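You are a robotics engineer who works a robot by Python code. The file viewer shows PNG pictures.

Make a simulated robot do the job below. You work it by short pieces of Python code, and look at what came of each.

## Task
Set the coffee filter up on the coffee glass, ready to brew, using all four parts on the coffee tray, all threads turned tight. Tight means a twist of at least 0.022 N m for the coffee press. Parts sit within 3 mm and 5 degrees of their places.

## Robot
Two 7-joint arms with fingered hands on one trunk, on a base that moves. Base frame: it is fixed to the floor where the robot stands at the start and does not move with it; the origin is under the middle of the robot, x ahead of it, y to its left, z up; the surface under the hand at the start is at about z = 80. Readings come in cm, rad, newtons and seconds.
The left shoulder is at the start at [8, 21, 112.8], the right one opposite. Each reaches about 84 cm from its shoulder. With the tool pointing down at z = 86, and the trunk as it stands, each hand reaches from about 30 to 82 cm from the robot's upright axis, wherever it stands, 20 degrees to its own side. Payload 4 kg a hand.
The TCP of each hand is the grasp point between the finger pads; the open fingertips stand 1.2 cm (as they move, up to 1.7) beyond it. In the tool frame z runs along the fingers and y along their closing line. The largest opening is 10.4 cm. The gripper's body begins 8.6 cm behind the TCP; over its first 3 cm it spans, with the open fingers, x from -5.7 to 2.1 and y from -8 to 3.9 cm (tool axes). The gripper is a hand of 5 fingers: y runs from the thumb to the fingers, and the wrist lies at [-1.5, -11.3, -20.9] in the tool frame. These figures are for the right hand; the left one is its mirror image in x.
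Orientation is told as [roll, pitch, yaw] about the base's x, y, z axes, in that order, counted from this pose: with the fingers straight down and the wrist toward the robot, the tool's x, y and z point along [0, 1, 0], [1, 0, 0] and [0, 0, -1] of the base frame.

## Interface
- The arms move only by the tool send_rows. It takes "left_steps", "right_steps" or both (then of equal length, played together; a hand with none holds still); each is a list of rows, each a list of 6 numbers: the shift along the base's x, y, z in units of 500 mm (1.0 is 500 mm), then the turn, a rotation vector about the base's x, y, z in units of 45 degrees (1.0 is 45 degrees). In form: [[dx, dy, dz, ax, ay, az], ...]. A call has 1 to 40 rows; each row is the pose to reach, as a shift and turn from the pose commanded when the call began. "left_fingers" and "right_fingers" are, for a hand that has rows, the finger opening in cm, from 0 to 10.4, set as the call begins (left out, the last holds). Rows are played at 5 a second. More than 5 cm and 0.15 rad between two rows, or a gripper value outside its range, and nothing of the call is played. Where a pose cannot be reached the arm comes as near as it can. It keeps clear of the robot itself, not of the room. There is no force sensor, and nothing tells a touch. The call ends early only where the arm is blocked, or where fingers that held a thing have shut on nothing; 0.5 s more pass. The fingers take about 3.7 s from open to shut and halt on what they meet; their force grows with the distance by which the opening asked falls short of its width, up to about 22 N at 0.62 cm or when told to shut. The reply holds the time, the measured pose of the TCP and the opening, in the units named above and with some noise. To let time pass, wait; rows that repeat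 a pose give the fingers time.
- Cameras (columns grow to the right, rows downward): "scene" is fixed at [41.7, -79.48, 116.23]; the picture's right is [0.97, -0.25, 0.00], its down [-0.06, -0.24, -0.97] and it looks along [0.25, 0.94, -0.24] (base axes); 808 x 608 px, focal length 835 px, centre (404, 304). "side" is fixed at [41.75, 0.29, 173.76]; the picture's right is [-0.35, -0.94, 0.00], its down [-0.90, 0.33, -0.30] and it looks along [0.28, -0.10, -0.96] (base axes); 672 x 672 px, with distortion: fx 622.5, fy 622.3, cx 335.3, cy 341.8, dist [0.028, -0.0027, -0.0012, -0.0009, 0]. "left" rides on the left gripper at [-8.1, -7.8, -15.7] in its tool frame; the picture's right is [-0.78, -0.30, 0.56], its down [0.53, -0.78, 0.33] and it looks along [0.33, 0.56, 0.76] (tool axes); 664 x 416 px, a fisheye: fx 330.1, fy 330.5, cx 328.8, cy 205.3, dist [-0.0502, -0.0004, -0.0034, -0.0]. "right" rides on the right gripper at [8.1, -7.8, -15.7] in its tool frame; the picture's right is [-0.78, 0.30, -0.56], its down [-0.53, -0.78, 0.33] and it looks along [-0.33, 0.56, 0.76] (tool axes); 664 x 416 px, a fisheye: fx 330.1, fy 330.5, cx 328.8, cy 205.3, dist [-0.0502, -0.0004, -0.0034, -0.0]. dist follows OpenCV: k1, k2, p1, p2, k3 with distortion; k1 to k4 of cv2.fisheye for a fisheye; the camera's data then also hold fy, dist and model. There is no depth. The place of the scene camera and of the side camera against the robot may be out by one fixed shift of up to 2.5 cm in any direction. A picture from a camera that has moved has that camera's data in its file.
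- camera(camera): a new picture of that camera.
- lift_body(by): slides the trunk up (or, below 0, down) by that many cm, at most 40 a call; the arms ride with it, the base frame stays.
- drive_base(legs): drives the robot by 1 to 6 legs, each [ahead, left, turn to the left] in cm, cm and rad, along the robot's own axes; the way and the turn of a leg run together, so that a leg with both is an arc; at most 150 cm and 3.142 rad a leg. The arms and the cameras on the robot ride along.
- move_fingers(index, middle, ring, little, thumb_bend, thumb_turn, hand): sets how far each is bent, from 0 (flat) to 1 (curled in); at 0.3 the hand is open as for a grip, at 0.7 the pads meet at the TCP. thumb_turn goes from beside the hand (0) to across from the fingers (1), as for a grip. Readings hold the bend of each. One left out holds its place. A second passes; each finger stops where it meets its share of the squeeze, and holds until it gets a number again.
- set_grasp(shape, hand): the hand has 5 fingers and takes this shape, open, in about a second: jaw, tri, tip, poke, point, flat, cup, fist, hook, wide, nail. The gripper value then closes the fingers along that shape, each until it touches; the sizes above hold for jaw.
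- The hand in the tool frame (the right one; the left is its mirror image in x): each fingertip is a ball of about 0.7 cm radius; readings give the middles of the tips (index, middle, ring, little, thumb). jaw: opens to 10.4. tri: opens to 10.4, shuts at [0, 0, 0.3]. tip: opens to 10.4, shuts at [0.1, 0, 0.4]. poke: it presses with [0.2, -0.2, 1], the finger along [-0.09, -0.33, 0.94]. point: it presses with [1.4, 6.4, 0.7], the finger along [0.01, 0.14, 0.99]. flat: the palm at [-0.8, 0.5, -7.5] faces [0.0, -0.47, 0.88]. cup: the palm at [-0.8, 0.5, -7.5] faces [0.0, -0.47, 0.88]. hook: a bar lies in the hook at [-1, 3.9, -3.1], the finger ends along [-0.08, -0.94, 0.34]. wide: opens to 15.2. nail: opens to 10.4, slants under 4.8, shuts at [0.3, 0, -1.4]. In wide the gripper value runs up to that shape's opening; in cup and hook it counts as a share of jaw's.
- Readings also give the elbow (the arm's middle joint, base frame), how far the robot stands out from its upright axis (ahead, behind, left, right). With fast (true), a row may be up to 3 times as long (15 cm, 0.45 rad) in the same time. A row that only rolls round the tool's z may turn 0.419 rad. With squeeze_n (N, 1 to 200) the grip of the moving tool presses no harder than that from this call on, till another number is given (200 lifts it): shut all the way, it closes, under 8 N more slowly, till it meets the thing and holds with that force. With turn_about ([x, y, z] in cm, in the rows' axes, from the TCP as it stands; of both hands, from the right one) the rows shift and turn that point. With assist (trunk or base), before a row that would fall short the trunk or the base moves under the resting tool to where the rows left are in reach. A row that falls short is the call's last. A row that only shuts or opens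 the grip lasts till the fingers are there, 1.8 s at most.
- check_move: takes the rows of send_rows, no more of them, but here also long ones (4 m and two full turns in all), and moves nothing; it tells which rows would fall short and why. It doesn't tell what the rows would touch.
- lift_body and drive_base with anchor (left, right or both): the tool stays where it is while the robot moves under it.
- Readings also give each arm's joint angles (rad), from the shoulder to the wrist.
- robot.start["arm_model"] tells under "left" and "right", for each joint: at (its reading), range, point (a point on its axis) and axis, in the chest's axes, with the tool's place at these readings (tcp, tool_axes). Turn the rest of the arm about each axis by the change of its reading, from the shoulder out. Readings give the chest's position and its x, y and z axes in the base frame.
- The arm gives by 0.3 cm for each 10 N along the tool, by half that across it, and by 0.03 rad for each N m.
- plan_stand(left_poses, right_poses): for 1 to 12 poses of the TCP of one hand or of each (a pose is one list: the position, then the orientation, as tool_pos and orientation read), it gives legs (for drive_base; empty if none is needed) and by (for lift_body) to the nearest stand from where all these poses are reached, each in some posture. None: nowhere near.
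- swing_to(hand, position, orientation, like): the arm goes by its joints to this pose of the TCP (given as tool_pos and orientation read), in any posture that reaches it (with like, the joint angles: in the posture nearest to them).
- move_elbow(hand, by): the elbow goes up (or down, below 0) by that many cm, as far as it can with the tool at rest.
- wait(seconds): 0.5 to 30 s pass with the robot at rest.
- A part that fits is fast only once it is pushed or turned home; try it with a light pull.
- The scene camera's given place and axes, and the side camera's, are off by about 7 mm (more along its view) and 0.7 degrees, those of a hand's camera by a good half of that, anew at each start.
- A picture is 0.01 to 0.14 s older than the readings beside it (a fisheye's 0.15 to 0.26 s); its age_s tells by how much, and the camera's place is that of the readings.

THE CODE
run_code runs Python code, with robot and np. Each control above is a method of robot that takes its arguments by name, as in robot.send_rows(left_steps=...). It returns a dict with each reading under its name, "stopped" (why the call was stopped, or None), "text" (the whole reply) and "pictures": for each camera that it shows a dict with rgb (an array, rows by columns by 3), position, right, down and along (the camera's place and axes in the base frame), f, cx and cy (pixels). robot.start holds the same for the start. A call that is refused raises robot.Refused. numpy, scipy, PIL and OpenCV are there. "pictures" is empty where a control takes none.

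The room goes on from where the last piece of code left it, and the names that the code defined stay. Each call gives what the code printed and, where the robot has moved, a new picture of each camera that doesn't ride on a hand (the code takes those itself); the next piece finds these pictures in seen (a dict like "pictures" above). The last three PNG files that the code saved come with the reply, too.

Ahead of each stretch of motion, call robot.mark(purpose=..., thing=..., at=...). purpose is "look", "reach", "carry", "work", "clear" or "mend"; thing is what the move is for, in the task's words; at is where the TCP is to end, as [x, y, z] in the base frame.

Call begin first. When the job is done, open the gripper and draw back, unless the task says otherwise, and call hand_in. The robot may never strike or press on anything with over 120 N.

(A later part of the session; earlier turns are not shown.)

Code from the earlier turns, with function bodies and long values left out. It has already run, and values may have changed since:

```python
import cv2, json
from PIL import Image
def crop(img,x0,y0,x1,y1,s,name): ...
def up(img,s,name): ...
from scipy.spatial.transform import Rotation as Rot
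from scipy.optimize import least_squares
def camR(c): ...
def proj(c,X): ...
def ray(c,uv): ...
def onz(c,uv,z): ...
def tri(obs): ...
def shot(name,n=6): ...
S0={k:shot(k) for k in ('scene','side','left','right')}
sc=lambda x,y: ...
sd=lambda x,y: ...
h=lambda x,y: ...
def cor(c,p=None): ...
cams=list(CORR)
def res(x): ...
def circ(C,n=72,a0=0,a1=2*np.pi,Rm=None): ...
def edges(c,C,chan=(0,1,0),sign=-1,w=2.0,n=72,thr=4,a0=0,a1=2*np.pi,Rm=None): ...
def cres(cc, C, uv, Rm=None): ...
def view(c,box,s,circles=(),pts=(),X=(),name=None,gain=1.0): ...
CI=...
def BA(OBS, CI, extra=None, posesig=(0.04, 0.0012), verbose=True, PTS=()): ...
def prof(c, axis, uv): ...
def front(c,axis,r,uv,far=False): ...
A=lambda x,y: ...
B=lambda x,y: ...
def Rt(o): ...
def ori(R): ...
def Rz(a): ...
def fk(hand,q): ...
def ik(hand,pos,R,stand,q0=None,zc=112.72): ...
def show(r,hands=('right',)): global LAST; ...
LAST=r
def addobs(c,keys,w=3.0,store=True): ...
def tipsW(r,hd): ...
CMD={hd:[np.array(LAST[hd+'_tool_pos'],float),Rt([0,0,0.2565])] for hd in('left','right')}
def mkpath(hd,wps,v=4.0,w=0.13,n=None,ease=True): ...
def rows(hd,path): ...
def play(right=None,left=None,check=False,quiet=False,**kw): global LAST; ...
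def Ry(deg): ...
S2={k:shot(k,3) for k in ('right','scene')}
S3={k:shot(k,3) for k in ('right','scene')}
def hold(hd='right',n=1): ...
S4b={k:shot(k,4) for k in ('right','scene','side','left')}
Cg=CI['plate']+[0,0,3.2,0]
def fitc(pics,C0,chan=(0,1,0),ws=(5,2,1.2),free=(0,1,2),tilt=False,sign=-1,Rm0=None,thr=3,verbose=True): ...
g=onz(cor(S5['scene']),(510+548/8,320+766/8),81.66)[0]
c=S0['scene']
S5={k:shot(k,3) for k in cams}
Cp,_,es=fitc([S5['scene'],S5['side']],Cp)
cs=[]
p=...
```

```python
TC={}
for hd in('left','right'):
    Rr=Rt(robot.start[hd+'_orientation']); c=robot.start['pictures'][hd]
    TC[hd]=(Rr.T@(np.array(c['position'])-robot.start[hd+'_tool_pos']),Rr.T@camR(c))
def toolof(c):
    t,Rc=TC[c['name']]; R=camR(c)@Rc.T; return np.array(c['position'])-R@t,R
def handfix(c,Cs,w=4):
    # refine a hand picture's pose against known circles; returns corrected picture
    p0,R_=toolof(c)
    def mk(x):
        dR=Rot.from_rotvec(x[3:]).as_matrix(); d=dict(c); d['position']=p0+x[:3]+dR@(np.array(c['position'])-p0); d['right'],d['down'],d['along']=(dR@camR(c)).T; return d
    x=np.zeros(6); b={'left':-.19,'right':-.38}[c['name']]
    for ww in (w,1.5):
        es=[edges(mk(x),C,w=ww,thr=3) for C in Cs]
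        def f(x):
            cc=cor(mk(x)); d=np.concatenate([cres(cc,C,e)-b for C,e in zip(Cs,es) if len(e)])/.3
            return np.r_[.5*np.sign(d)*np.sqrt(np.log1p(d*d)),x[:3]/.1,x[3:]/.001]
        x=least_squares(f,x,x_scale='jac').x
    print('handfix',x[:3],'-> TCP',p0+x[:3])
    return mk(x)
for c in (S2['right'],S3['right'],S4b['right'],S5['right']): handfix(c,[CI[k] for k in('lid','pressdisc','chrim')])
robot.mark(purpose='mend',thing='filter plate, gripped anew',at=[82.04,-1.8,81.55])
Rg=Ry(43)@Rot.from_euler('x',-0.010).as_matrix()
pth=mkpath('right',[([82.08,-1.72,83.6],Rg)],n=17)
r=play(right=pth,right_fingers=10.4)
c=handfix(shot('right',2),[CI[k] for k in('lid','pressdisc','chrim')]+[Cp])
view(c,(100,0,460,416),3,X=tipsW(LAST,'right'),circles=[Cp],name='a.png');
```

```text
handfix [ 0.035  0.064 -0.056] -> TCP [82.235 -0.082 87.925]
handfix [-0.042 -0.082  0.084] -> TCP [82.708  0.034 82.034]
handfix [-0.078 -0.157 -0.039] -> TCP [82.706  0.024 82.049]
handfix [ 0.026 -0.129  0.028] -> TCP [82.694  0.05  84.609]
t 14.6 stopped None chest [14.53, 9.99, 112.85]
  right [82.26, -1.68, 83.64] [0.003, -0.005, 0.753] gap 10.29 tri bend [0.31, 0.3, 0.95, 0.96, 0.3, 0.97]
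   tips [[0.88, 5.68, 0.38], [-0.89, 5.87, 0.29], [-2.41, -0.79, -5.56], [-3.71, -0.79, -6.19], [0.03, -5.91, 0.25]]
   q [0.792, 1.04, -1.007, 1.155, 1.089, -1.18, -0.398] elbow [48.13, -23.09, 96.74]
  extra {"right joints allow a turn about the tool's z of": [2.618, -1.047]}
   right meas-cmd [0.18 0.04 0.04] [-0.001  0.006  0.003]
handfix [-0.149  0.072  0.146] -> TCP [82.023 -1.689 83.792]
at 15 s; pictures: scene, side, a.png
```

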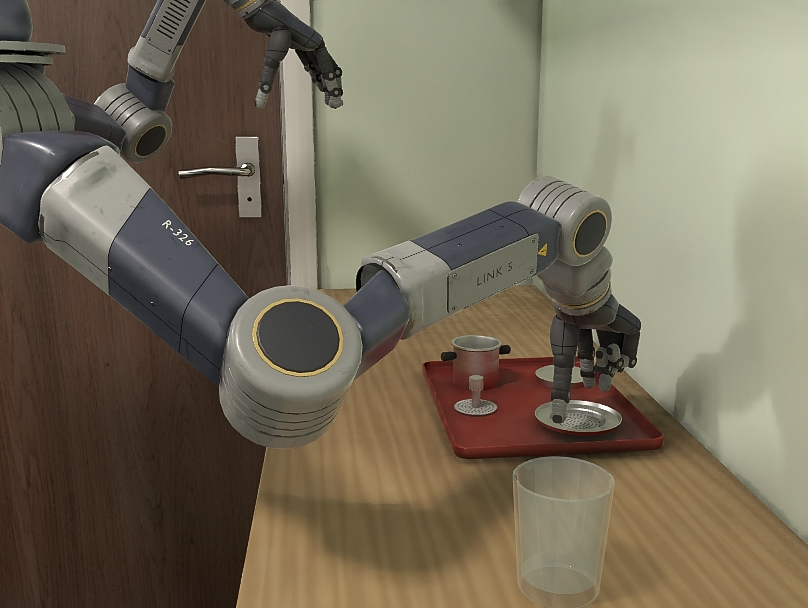

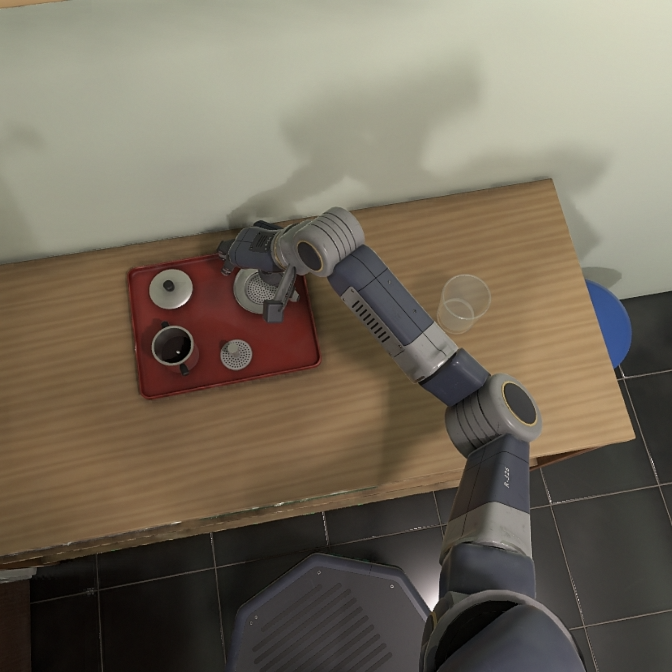

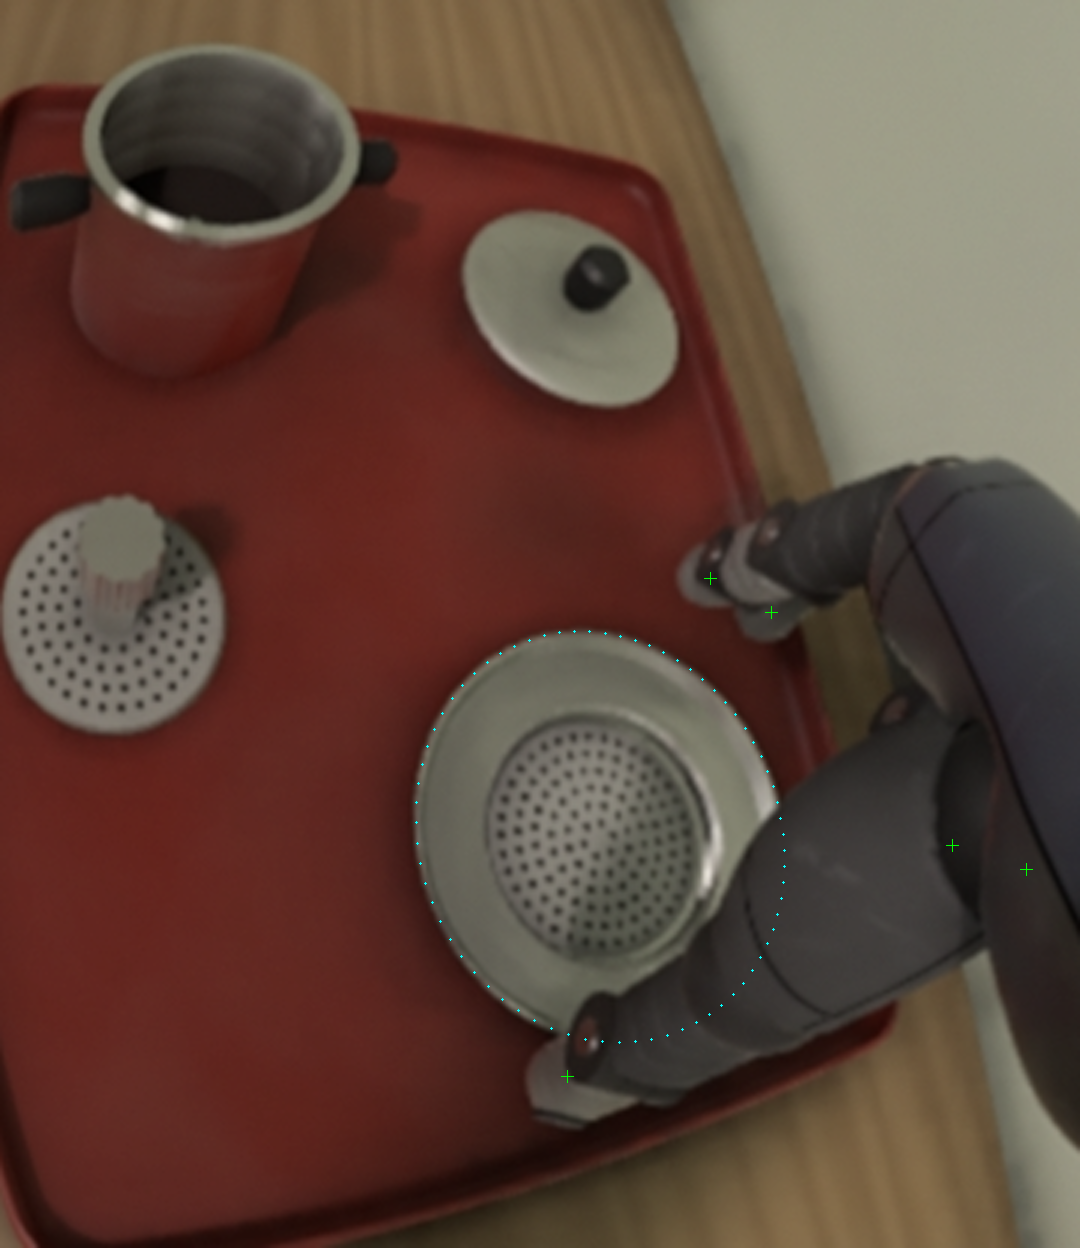

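```python
REF=[CI[k] for k in('lid','pressdisc','chrim')]
r=play(right=[(np.array([82.08,-1.79,z]),Rg) for z in (82.6,81.8,81.38)],quiet=True)
c=handfix(shot('right',2),REF); S6={'right':c,'scene':shot('scene',3)}
print(LAST['right_fingertips'])
fitc([c,S6['scene']],Cp)
view(c,(220,140,420,400),4,circles=[Cp],name='a.png',gain=1.3)
view(S6['scene'],(510,345,650,465),8,circles=[Cp],name='b.png',gain=1.3);
```

```text
right meas-cmd [ 0.08 -0.05  0.18] [0.002 0.001 0.003]
handfix [ 0.008 -0.065  0.117] -> TCP [82.065 -1.84  81.671]
[[0.88, 5.68, 0.38], [-0.89, 5.87, 0.29], [-2.41, -0.79, -5.56], [-3.71, -0.79, -6.19], [0.03, -5.91, 0.25]]
['right', 'scene'] [82.018 -1.792 81.658  4.626] tilt deg [0. 0.] n [75, 113] med 0.13
at 15 s; pictures: scene, side, a.png, b.png
```

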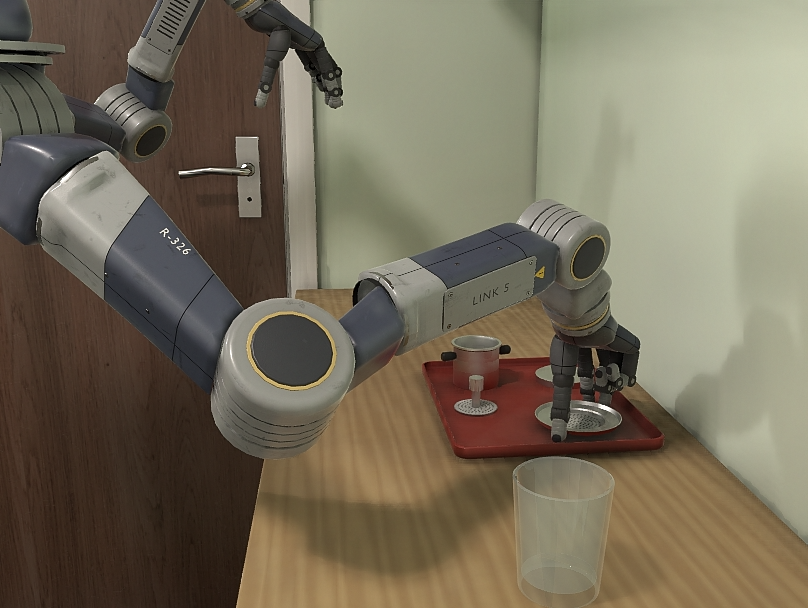

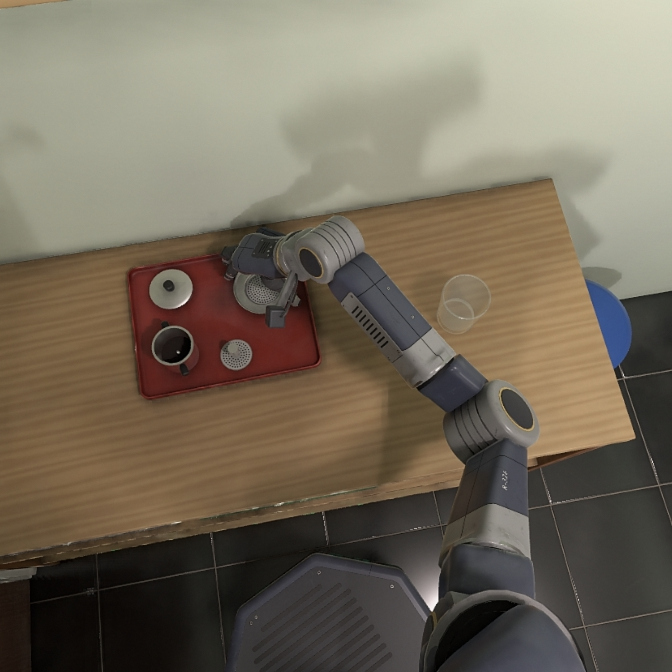

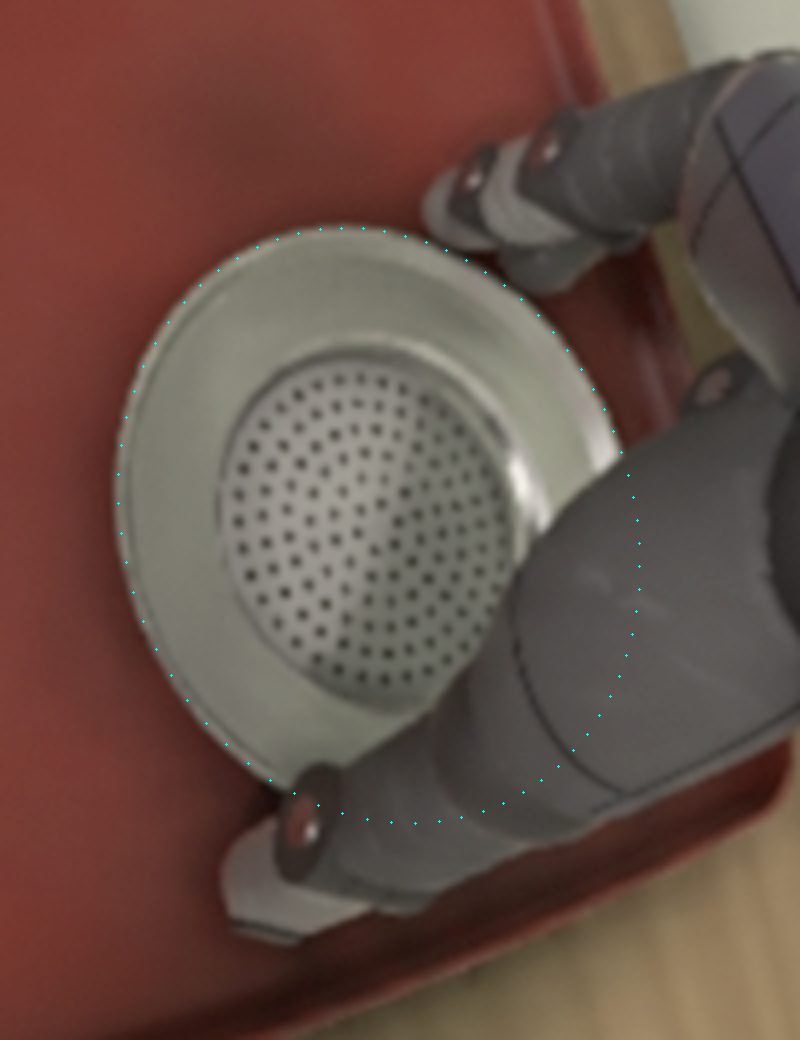

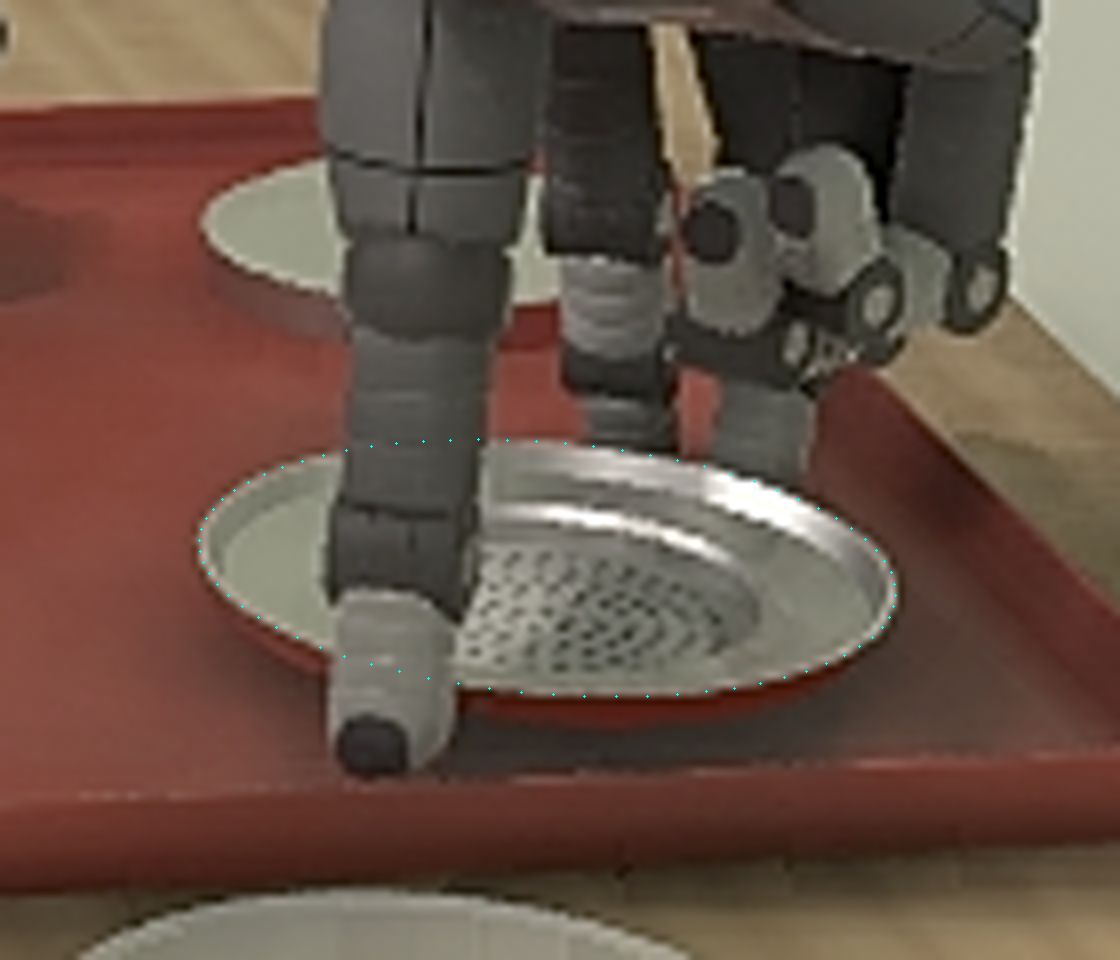

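```python
r=play(right=hold(),right_fingers=8.0,squeeze_n=5)
c=handfix(shot('right',2),REF); S7={'right':c,'scene':shot('scene',3)}
fitc([c,S7['scene']],Cp,tilt=True)
view(c,(220,140,420,400),4,circles=[Cp],name='a.png',gain=1.3)
view(S7['scene'],(510,345,650,465),8,circles=[Cp],name='b.png',gain=1.3);
print(robot.check_move(right_steps=[[0,0,0,0,0,0]])['text'])
```

```text
t 16.4 stopped None chest [14.51, 10.01, 112.85]
  right [82.13, -1.69, 81.55] [0.001, -0.01, 0.753] gap 8.86 tri bend [0.36, 0.36, 0.98, 0.99, 0.36, 0.98]
   tips [[0.9, 5.15, 0.48], [-0.93, 5.1, 0.44], [-2.46, -0.71, -6.01], [-3.62, -0.85, -6.6], [0.0, -5.26, 0.35]]
   q [0.794, 1.002, -1.012, 1.134, 1.073, -1.141, -0.429] elbow [47.67, -22.56, 95.78]
  extra {"right joints allow a turn about the tool's z of": [2.618, -1.047]}
   right meas-cmd [0.05 0.1  0.17] [0.001 0.001 0.003]
handfix [-0.035 -0.076  0.135] -> TCP [82.048 -1.788 81.7  ]
['right', 'scene'] [82.147 -1.664 81.743  4.626] tilt deg [ 1.533 -0.561] n [73, 106] med 0.12
every row is in reach
right fingertips at the last pose, as now bent (base frame): [[85.2, 2.4, 81.0], [86.5, 1.1, 81.0], [83.3, -4.1, 87.3], [83.9, -5.0, 87.9], [78.3, -5.3, 81.0]]
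at 16 s; pictures: scene, side, a.png, b.png
```

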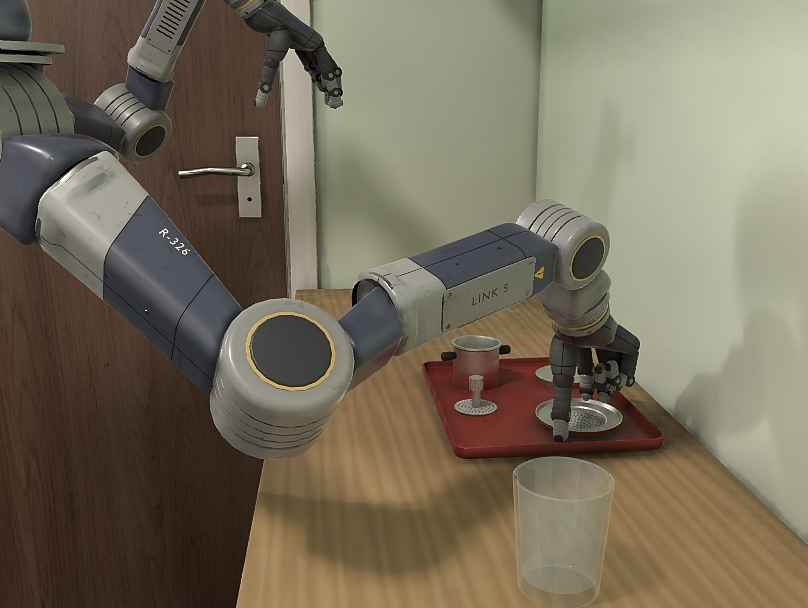

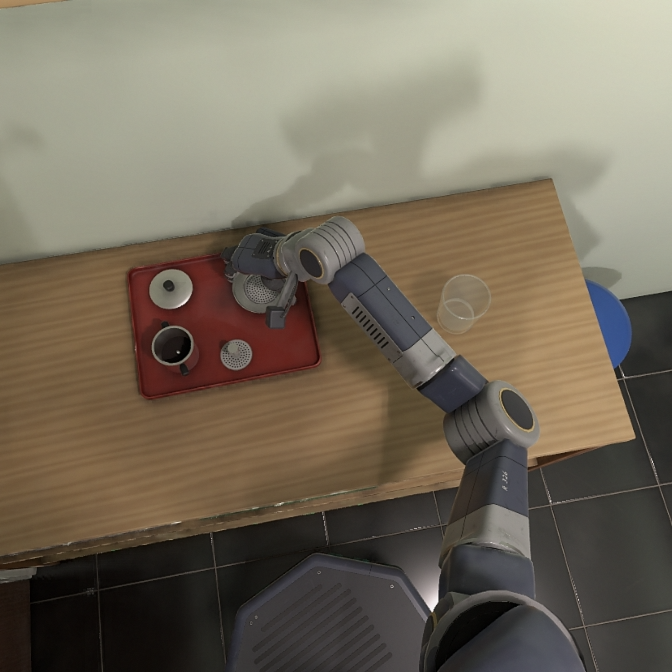

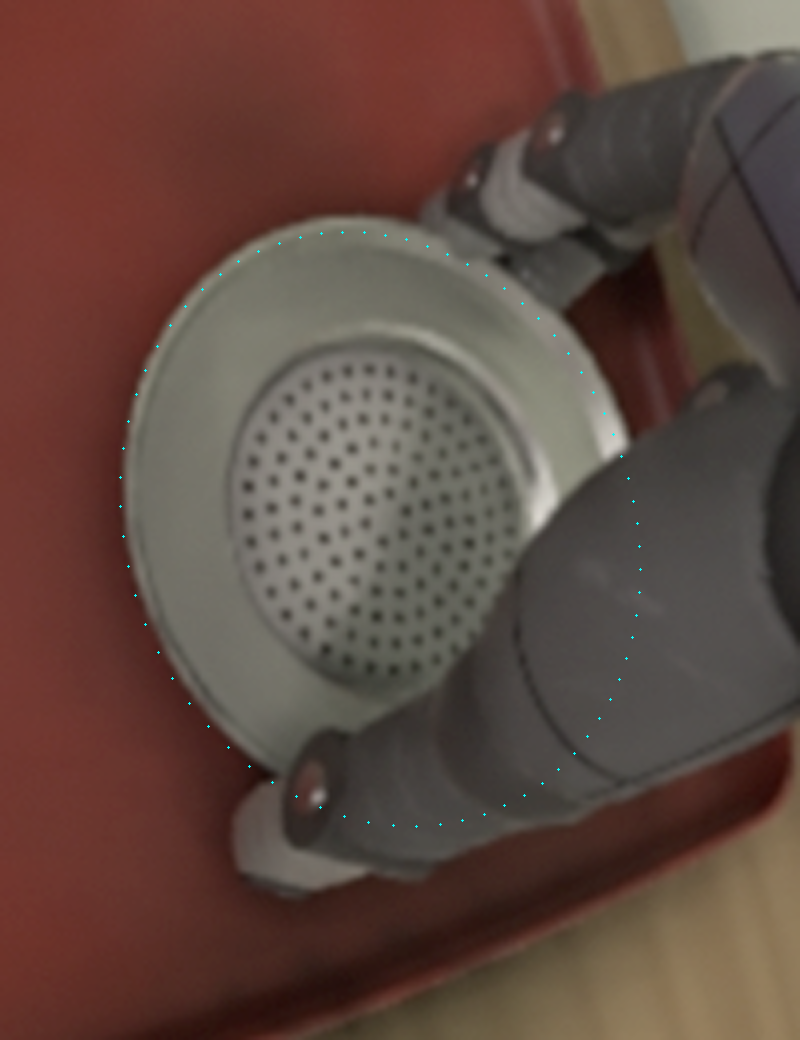

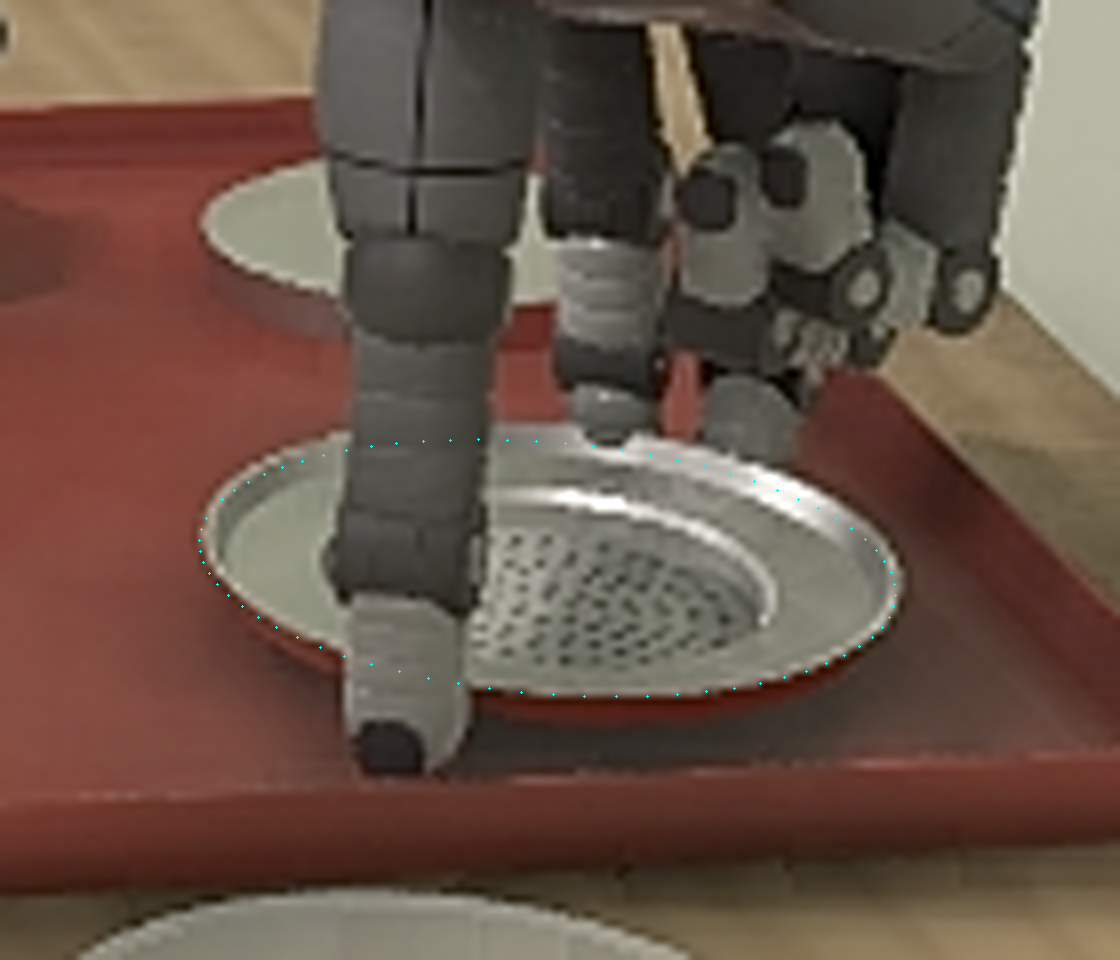

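```python
robot.mark(purpose='carry',thing='filter plate to the coffee glass',at=[67.0,-29.0,89.6])
p=CMD['right'][0]
r=play(right=[(p+[0,0,z],CMD['right'][1]) for z in (0.4,1.0,1.7,2.4)])
c=handfix(shot('right',2),REF); S8={'right':c,'scene':shot('scene',3)}
Cg,Rm,es=fitc([c,S8['scene']],[82.147,-1.664,81.743+2.27,4.626],tilt=True)
pt,Rtl=toolof(c); print('in tool',Rtl.T@(Cg[:3]-pt),Rtl.T@Rm[:,2])
view(c,(220,140,420,400),4,circles=[(*Cg,Rm)],name='a.png',gain=1.3)
view(S8['scene'],(510,325,650,445),8,circles=[(*Cg,Rm)],name='b.png',gain=1.3);
```

```text
t 17.6 stopped None chest [14.54, 10.0, 112.86]
  right [82.04, -1.71, 83.7] [0.002, -0.007, 0.755] gap 8.79 tri bend [0.36, 0.37, 1.0, 1.0, 0.36, 0.98]
   tips [[0.85, 5.09, 0.36], [-0.92, 4.92, 0.36], [-2.51, -0.53, -6.41], [-3.69, -0.57, -6.9], [0.0, -5.26, 0.35]]
   q [0.798, 1.045, -1.016, 1.161, 1.096, -1.18, -0.393] elbow [48.22, -23.07, 97.0]
  extra {"right joints allow a turn about the tool's z of": [2.618, -1.047]}
   right meas-cmd [-0.04  0.08 -0.08] [-0.001  0.004  0.005]
handfix [-0.026 -0.114 -0.023] -> TCP [82.077 -1.757 83.836]
['right', 'scene'] [82.161 -1.702 84.019  4.626] tilt deg [ 0.455 -0.627] n [68, 103] med 0.26
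in tool [-0.016  0.1   -0.182] [ 0.004 -0.007 -1.   ]
at 18 s; pictures: scene, side, a.png, b.png
```

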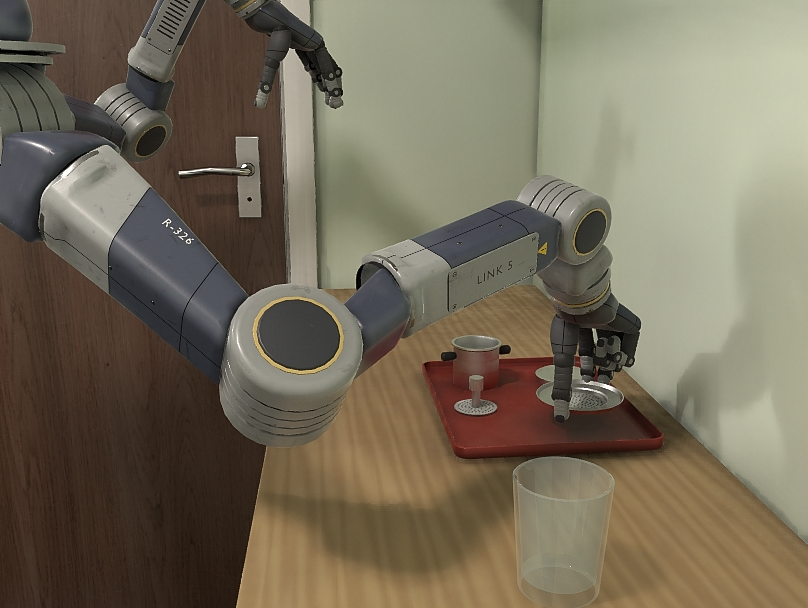

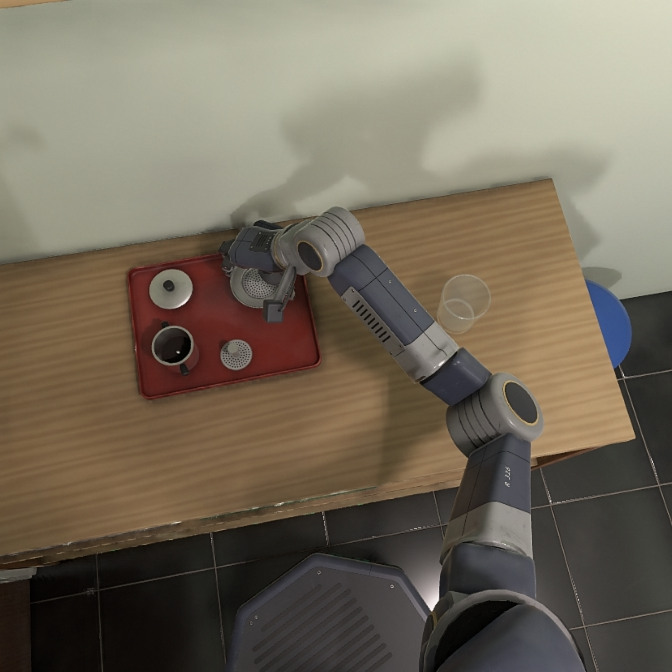

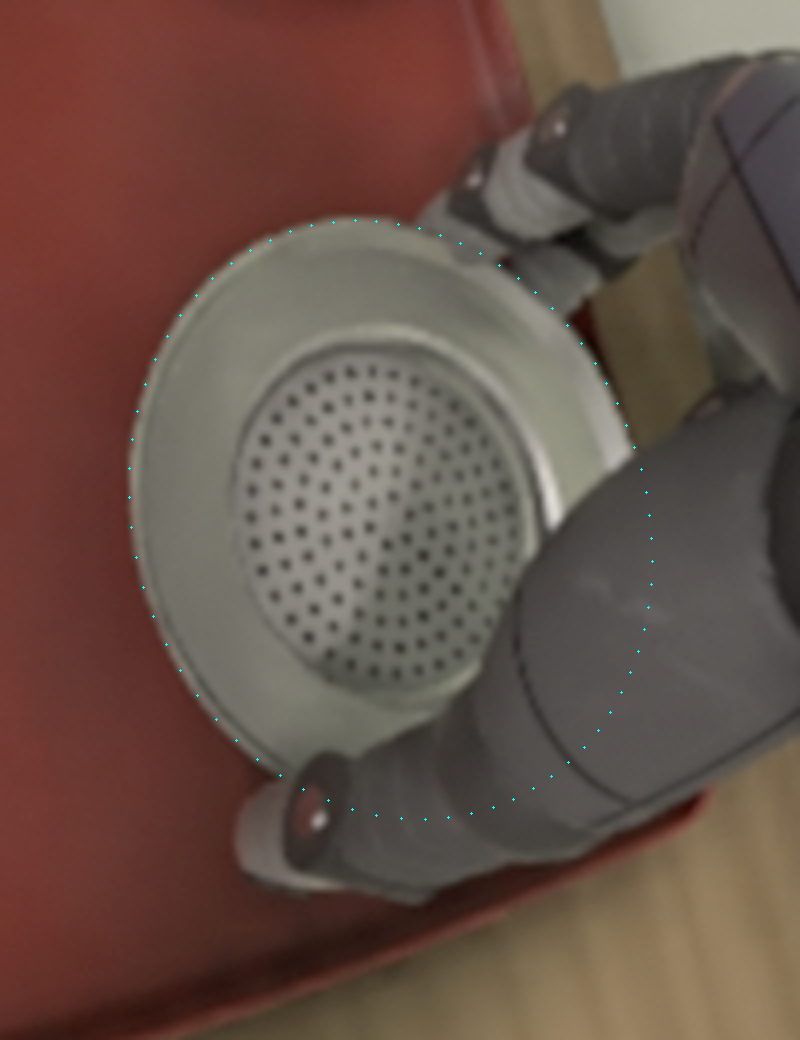

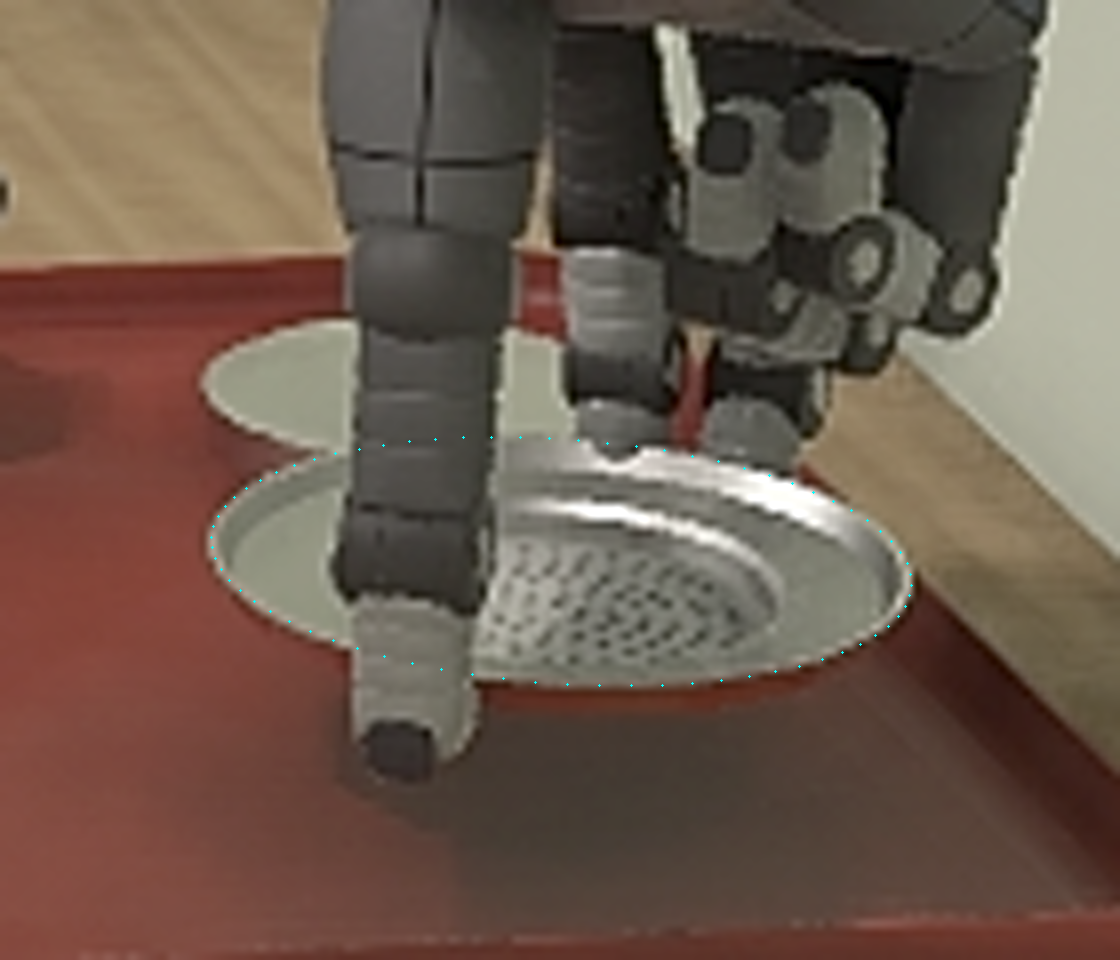

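```python
G=CI['glass'].copy(); PL_t=np.array([-0.016,0.1,-0.182])
Rg=Ry(10)@Rot.from_euler('x',0.003).as_matrix()
tg=np.r_[G[:2],90.75]-Rg@PL_t
pth=mkpath('right',[([78.5,-8.5,89.0],Ry(35)),([70.0,-23.5,92.0],Ry(16)),(tg,Rg)],v=3.2)
play(right=pth,check=True)
r=play(right=pth)
S9={k:shot(k,4) for k in('right','scene','side')}
Cg,Rm,es=fitc([S9['right'],S9['scene']],np.r_[G[:2],90.75,4.626],tilt=True,chan=(-1,0,1.5),ws=(4,2,1.2))
view(S9['right'],(220,140,420,400),4,circles=[(*Cg,Rm),G],pts=es[:1],name='a.png')
view(S9['scene'],(480,410,660,540),7,circles=[(*Cg,Rm),G],pts=es[1:2],name='b.png');
```

```text
check: every row is in reach
right fingertips at the last pose, as now bent (base frame): [[71.8, -27.3, 90.1], [72.0, -29.0, 90.1], [66.9, -31.5, 96.9], [67.0, -32.7, 97.4], [61.8, -29.9, 90.3]]
t 20.5 stopped None chest [14.43, 9.82, 112.88]
  right [66.91, -28.96, 90.52] [-0.003, 0.005, 0.178] gap 8.79 tri bend [0.37, 0.37, 1.0, 1.0, 0.36, 0.98]
   tips [[0.83, 5.01, 0.43], [-0.86, 4.87, 0.41], [-2.51, -0.53, -6.41], [-3.69, -0.57, -6.9], [0.0, -5.26, 0.35]]
   q [1.58, 0.935, -0.909, 1.667, 1.025, -1.527, -0.236] elbow [31.77, -31.42, 94.01]
  extra {"right joints allow a turn about the tool's z of": [1.396, -2.618]}
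   right meas-cmd [ 0.044  0.061 -0.048] [-0.003  0.001  0.003]
['right', 'scene'] [ 66.987 -28.887  90.867   4.626] tilt deg [-1.042 -0.486] n [64, 81] med 0.31
at 21 s; pictures: scene, side, a.png, b.png
```

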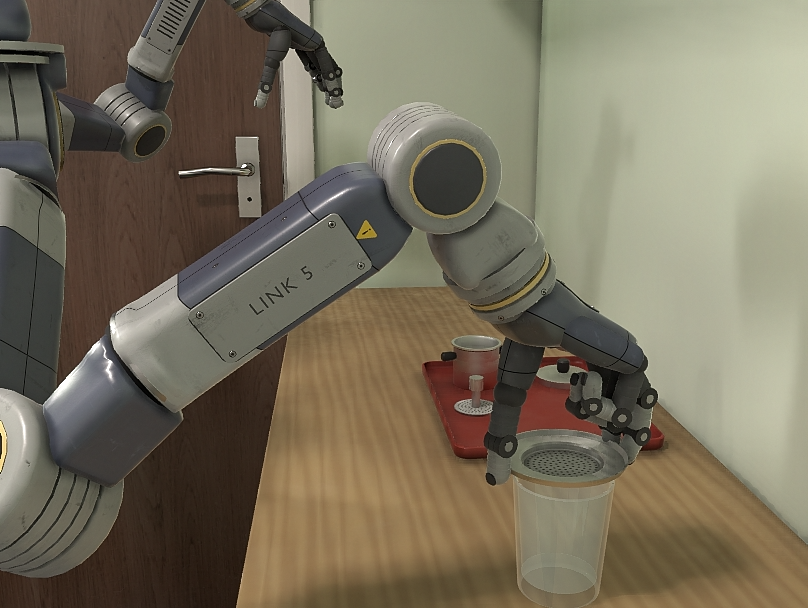

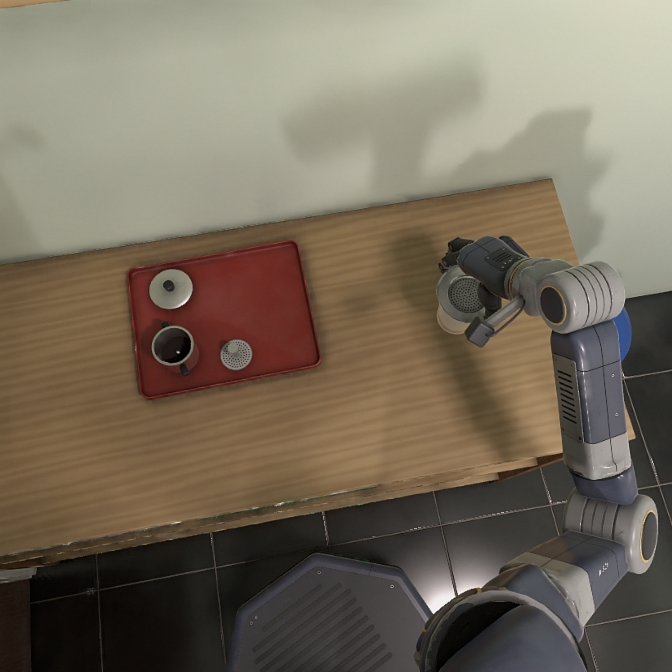

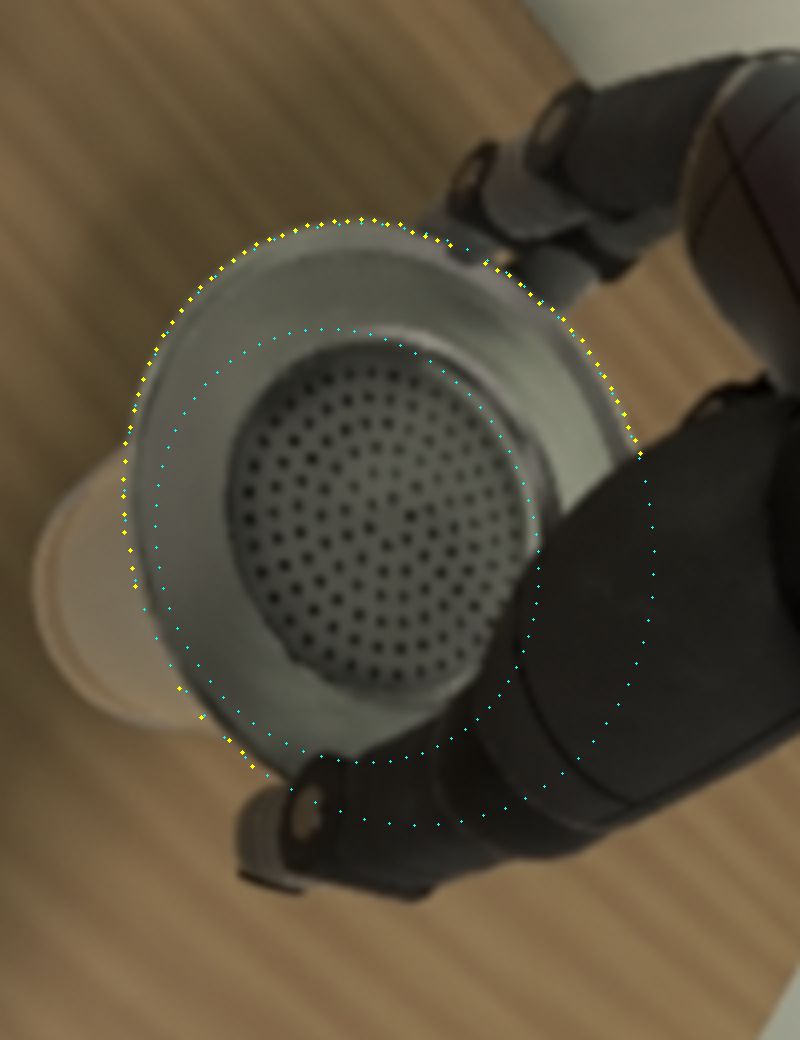

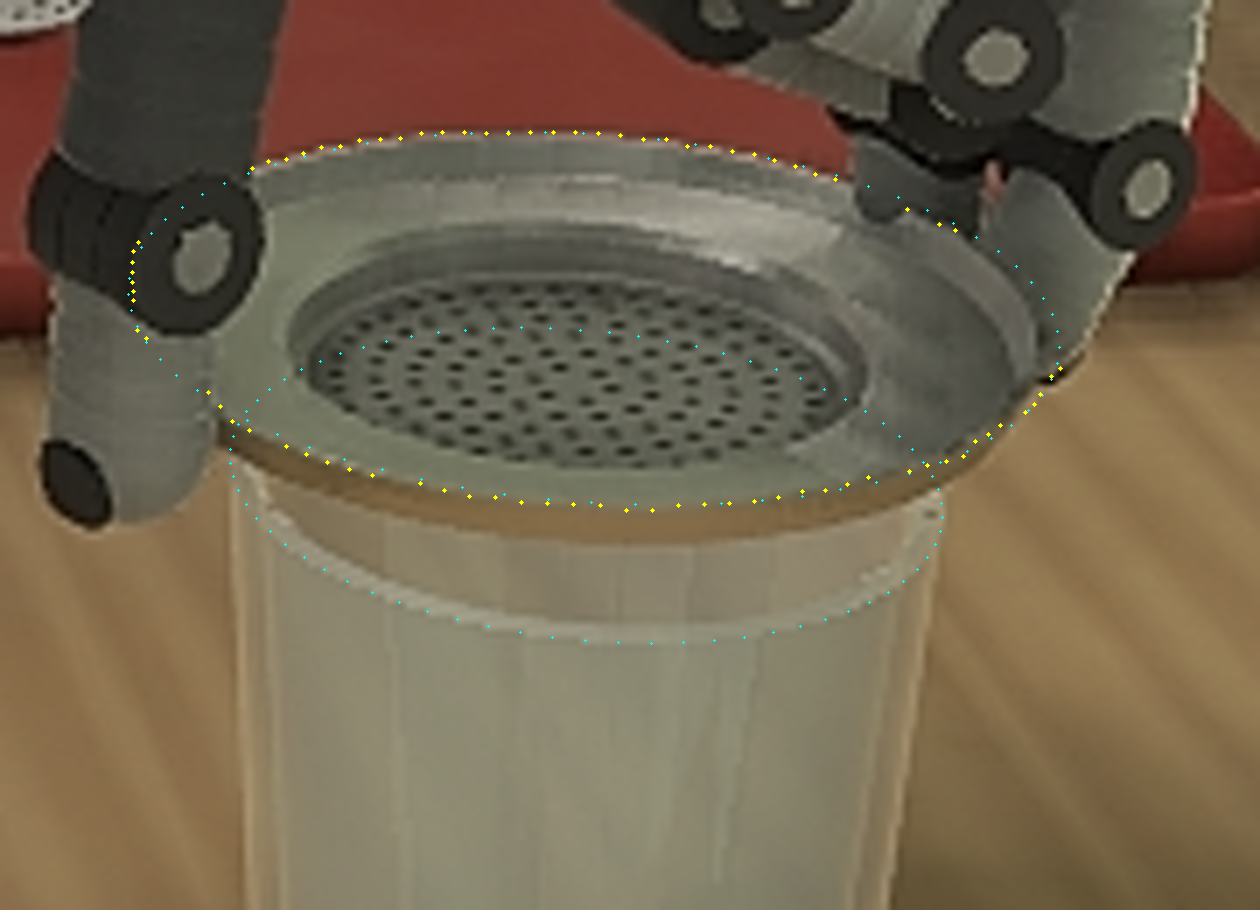

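```python
Gf,_,_=fitc([S0['scene'],S0['side']],G,chan=(0,0,1),ws=(1.5,1.2))
Ca,Rm,es=fitc([S9['scene'],S9['side']],Cg,tilt=True,chan=(-1,0,1.5),ws=(2,1.2))
Ca2,Rm2,es2=fitc([S9['scene'],S9['side']],Cg,tilt=False,chan=(0,0,1),ws=(2,1.2))
Cr,_,_=fitc([S9['right']],Cg,free=(0,1,2),chan=(0,0,1),ws=(2,1.2))
view(S9['side'],(425,255,510,340),12,circles=[(*Ca,Rm),np.r_[Ca[:2],Ca[2]-.95,2.45]],pts=es[1:2],X=[np.r_[Ca[:2],Ca[2]-.95]],name='a.png',gain=1.3)
print('glass inner',prof(S0['scene'],Gf,(490+129/5,440+180/5)),prof(S0['scene'],Gf,(490+611/5,440+214/5)))
```

```text
['scene', 'side'] [ 66.964 -29.021  89.035   3.566] tilt deg [0. 0.] n [113, 119] med 0.13
['scene', 'side'] [ 66.779 -28.871  90.876   4.626] tilt deg [-1.027 -0.426] n [89, 62] med 0.24
['scene', 'side'] [ 66.91  -28.917  90.834   4.626] tilt deg [0. 0.] n [78, 42] med 0.38
['right'] [ 66.773 -28.836  91.19    4.626] tilt deg [0. 0.] n [51] med 0.18
glass inner [ 3.355 88.96 ] [ 3.397 89.1  ]
at 21 s; pictures: a.png
```

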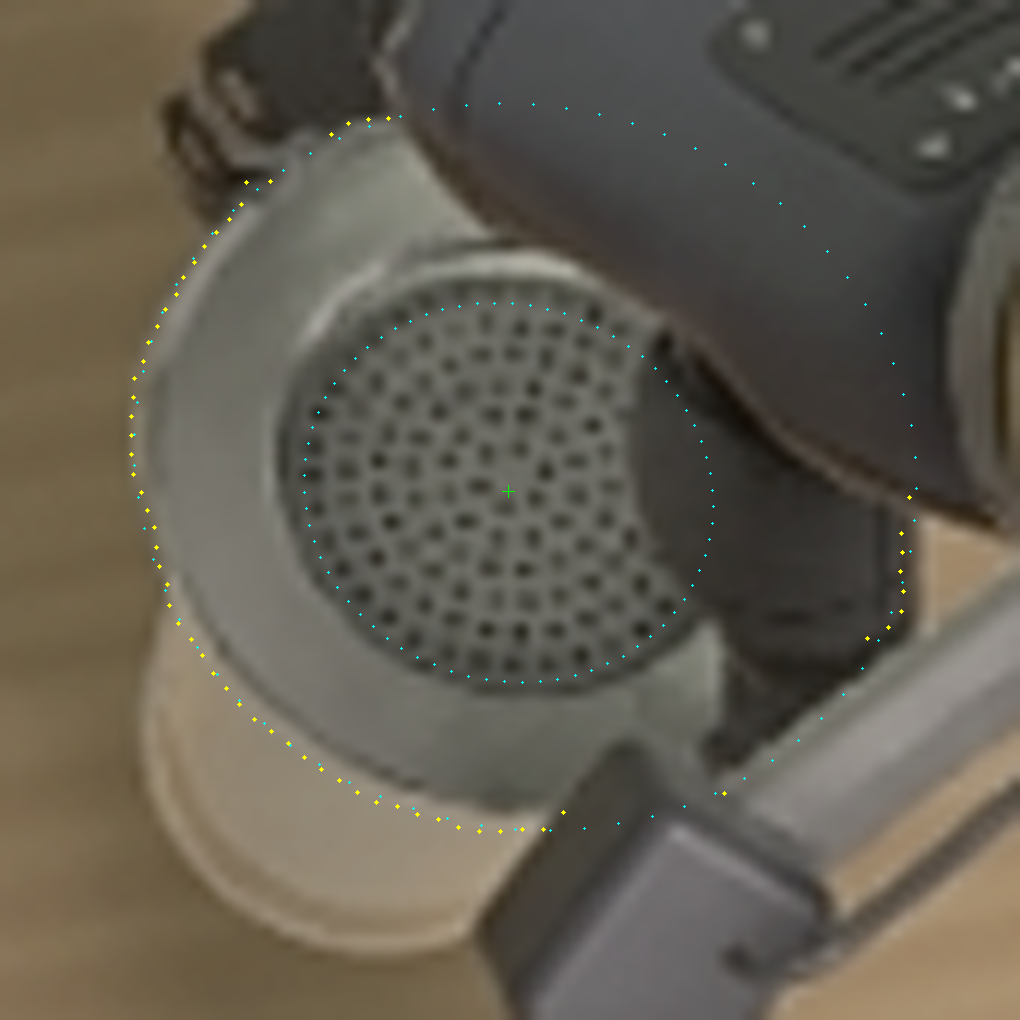

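```python
def blobs(c,C,Rm=None,rho=0.075,thr=1.0,s=4):
    cc=cor(c); uv=proj(cc,circ(C,Rm=Rm)); x0,y0=np.maximum(uv.min(0).astype(int)-6,0); x1,y1=uv.max(0).astype(int)+7
    g=cv2.resize(c['rgb'][y0:y1,x0:x1].astype(np.float32).mean(2),None,fx=s,fy=s,interpolation=cv2.INTER_CUBIC)
    sg=max(.55,rho*c['f']/np.linalg.norm(np.array(C[:3])-cc['position'])*.7)*s
    d=cv2.GaussianBlur(g,(0,0),sg*1.6)-cv2.GaussianBlur(g,(0,0),sg*.7)
    m=np.zeros(g.shape,np.uint8); cv2.fillPoly(m,[((uv-[x0,y0])*s).astype(np.int32)],1)
    k=int(sg*2)|1; pk=(d==cv2.dilate(d,np.ones((k,k))))&(d>thr)&(m>0)
    yy,xx=np.nonzero(pk); return np.c_[(xx+.5)/s+x0,(yy+.5)/s+y0]
def inplane(c,uv,c0,Rm):
    cc=cor(c); d=ray(cc,uv); p=cc['position']; nz=Rm[:,2]
    return ((p+d*(((c0-p)@nz)/(d@nz))[:,None])-c0)@Rm[:,:2]
c=handfix(S2['right'],REF+[CI['plate']]); c0=CI['plate'][:3]-[0,0,.92]
b=blobs(c,np.r_[c0,2.55]); q=inplane(c,b,c0,np.eye(3)); print(len(q),q.mean(0)); rr=np.sort(np.linalg.norm(q-q.mean(0),axis=1))
grp=np.split(rr,np.nonzero(np.diff(rr)>.15)[0]+1); RINGS=np.array([g.mean() for g in grp if len(g)>3]); print(RINGS,[len(g) for g in grp])
def fitrings(pics,c0,rings,Rm=None,free=(0,1,2),tilt=False,rmax=None,ret=False):
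    Rb=np.eye(3) if Rm is None else Rm; c0=np.array(c0,float); free=list(free)
    bs=[blobs(c,np.r_[c0,rmax or rings[-1]+.2],Rb) for c in pics]
    def un(x):
        D=c0.copy(); D[free]=x[:len(free)]; return D,(Rot.from_rotvec([x[-2],x[-1],0]).as_matrix()@Rb if tilt else Rb)
    def f(x):
        D,R_=un(x); o=[]
        for c,b in zip(pics,bs):
            rr=np.linalg.norm(inplane(c,b,D,R_),axis=1); e=rr[:,None]-rings; o.append(e[np.arange(len(e)),np.abs(e).argmin(1)])
        return np.concatenate(o)
    best=None
    for dx in(-.12,0,.12):
        for dy in(-.12,0,.12):
            x0=(c0+[dx,dy,0])[free]; s=least_squares(f,np.r_[x0,0,0] if tilt else x0,loss='cauchy',f_scale=.03)
            if best is None or s.cost<best.cost: best=s
    D,R_=un(best.x); print([c['name'] for c in pics],D,'normal',R_[:,2],'n',[len(b) for b in bs],'med',np.median(np.abs(best.fun)).round(3))
    return (D,R_,bs) if ret else (D,R_)
fitrings([c,S0['side'],S0['scene']],c0,RINGS)
fitrings([S9['scene'],S9['side']],[66.93,-28.95,89.95],RINGS)
Dp,Rm=fitrings([S9['scene'],S9['side']],[66.93,-28.95,89.95],RINGS,tilt=True)
fitrings([S9['right']],Dp,RINGS,tilt=True);
```

```text
handfix [ 0.038  0.067 -0.058] -> TCP [82.237 -0.08  87.923]
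129 [0.036 0.014]
[0.4   0.796 1.197 1.593 1.994 2.403] [6, 12, 18, 25, 31, 37]
['right', 'side', 'scene'] [82.877  0.212 80.793] normal [0. 0. 1.] n [129, 129, 90] med 0.015
['scene', 'side'] [ 66.881 -28.953  90.024] normal [0. 0. 1.] n [137, 116] med 0.023
['scene', 'side'] [ 66.869 -28.948  90.033] normal [-0.01   0.015  1.   ] n [137, 116] med 0.022
['right'] [ 67.142 -28.932  89.829] normal [-0.021  0.018  1.   ] n [146] med 0.008
at 21 s; pictures: none, as the robot has not moved
```

```python
p=CMD['right'][0]; Rg=Rot.from_rotvec([.015,.012,0]).as_matrix()@CMD['right'][1]
r=play(right=[(p+[.09,-.07,z],Rg) for z in (-.5,-1.0,-1.33)],quiet=True)
SA={k:shot(k,3) for k in('right','scene','side')}
Dp,Rm=fitrings([SA['scene'],SA['side']],[66.96,-29.02,88.7],RINGS,tilt=True)
a=view(SA['scene'],(480,410,660,608),4); b=view(S0['scene'],(480,410,660,608),4); Image.fromarray(np.hstack([a,b])).save('a.png')
```

```text
right meas-cmd [ 0.094 -0.049  0.072] [-0.001  0.001  0.003]
['scene', 'side'] [ 66.969 -28.967  88.798] normal [0.005 0.002 1.   ] n [132, 121] med 0.024
at 21 s; pictures: scene, side, a.png
```

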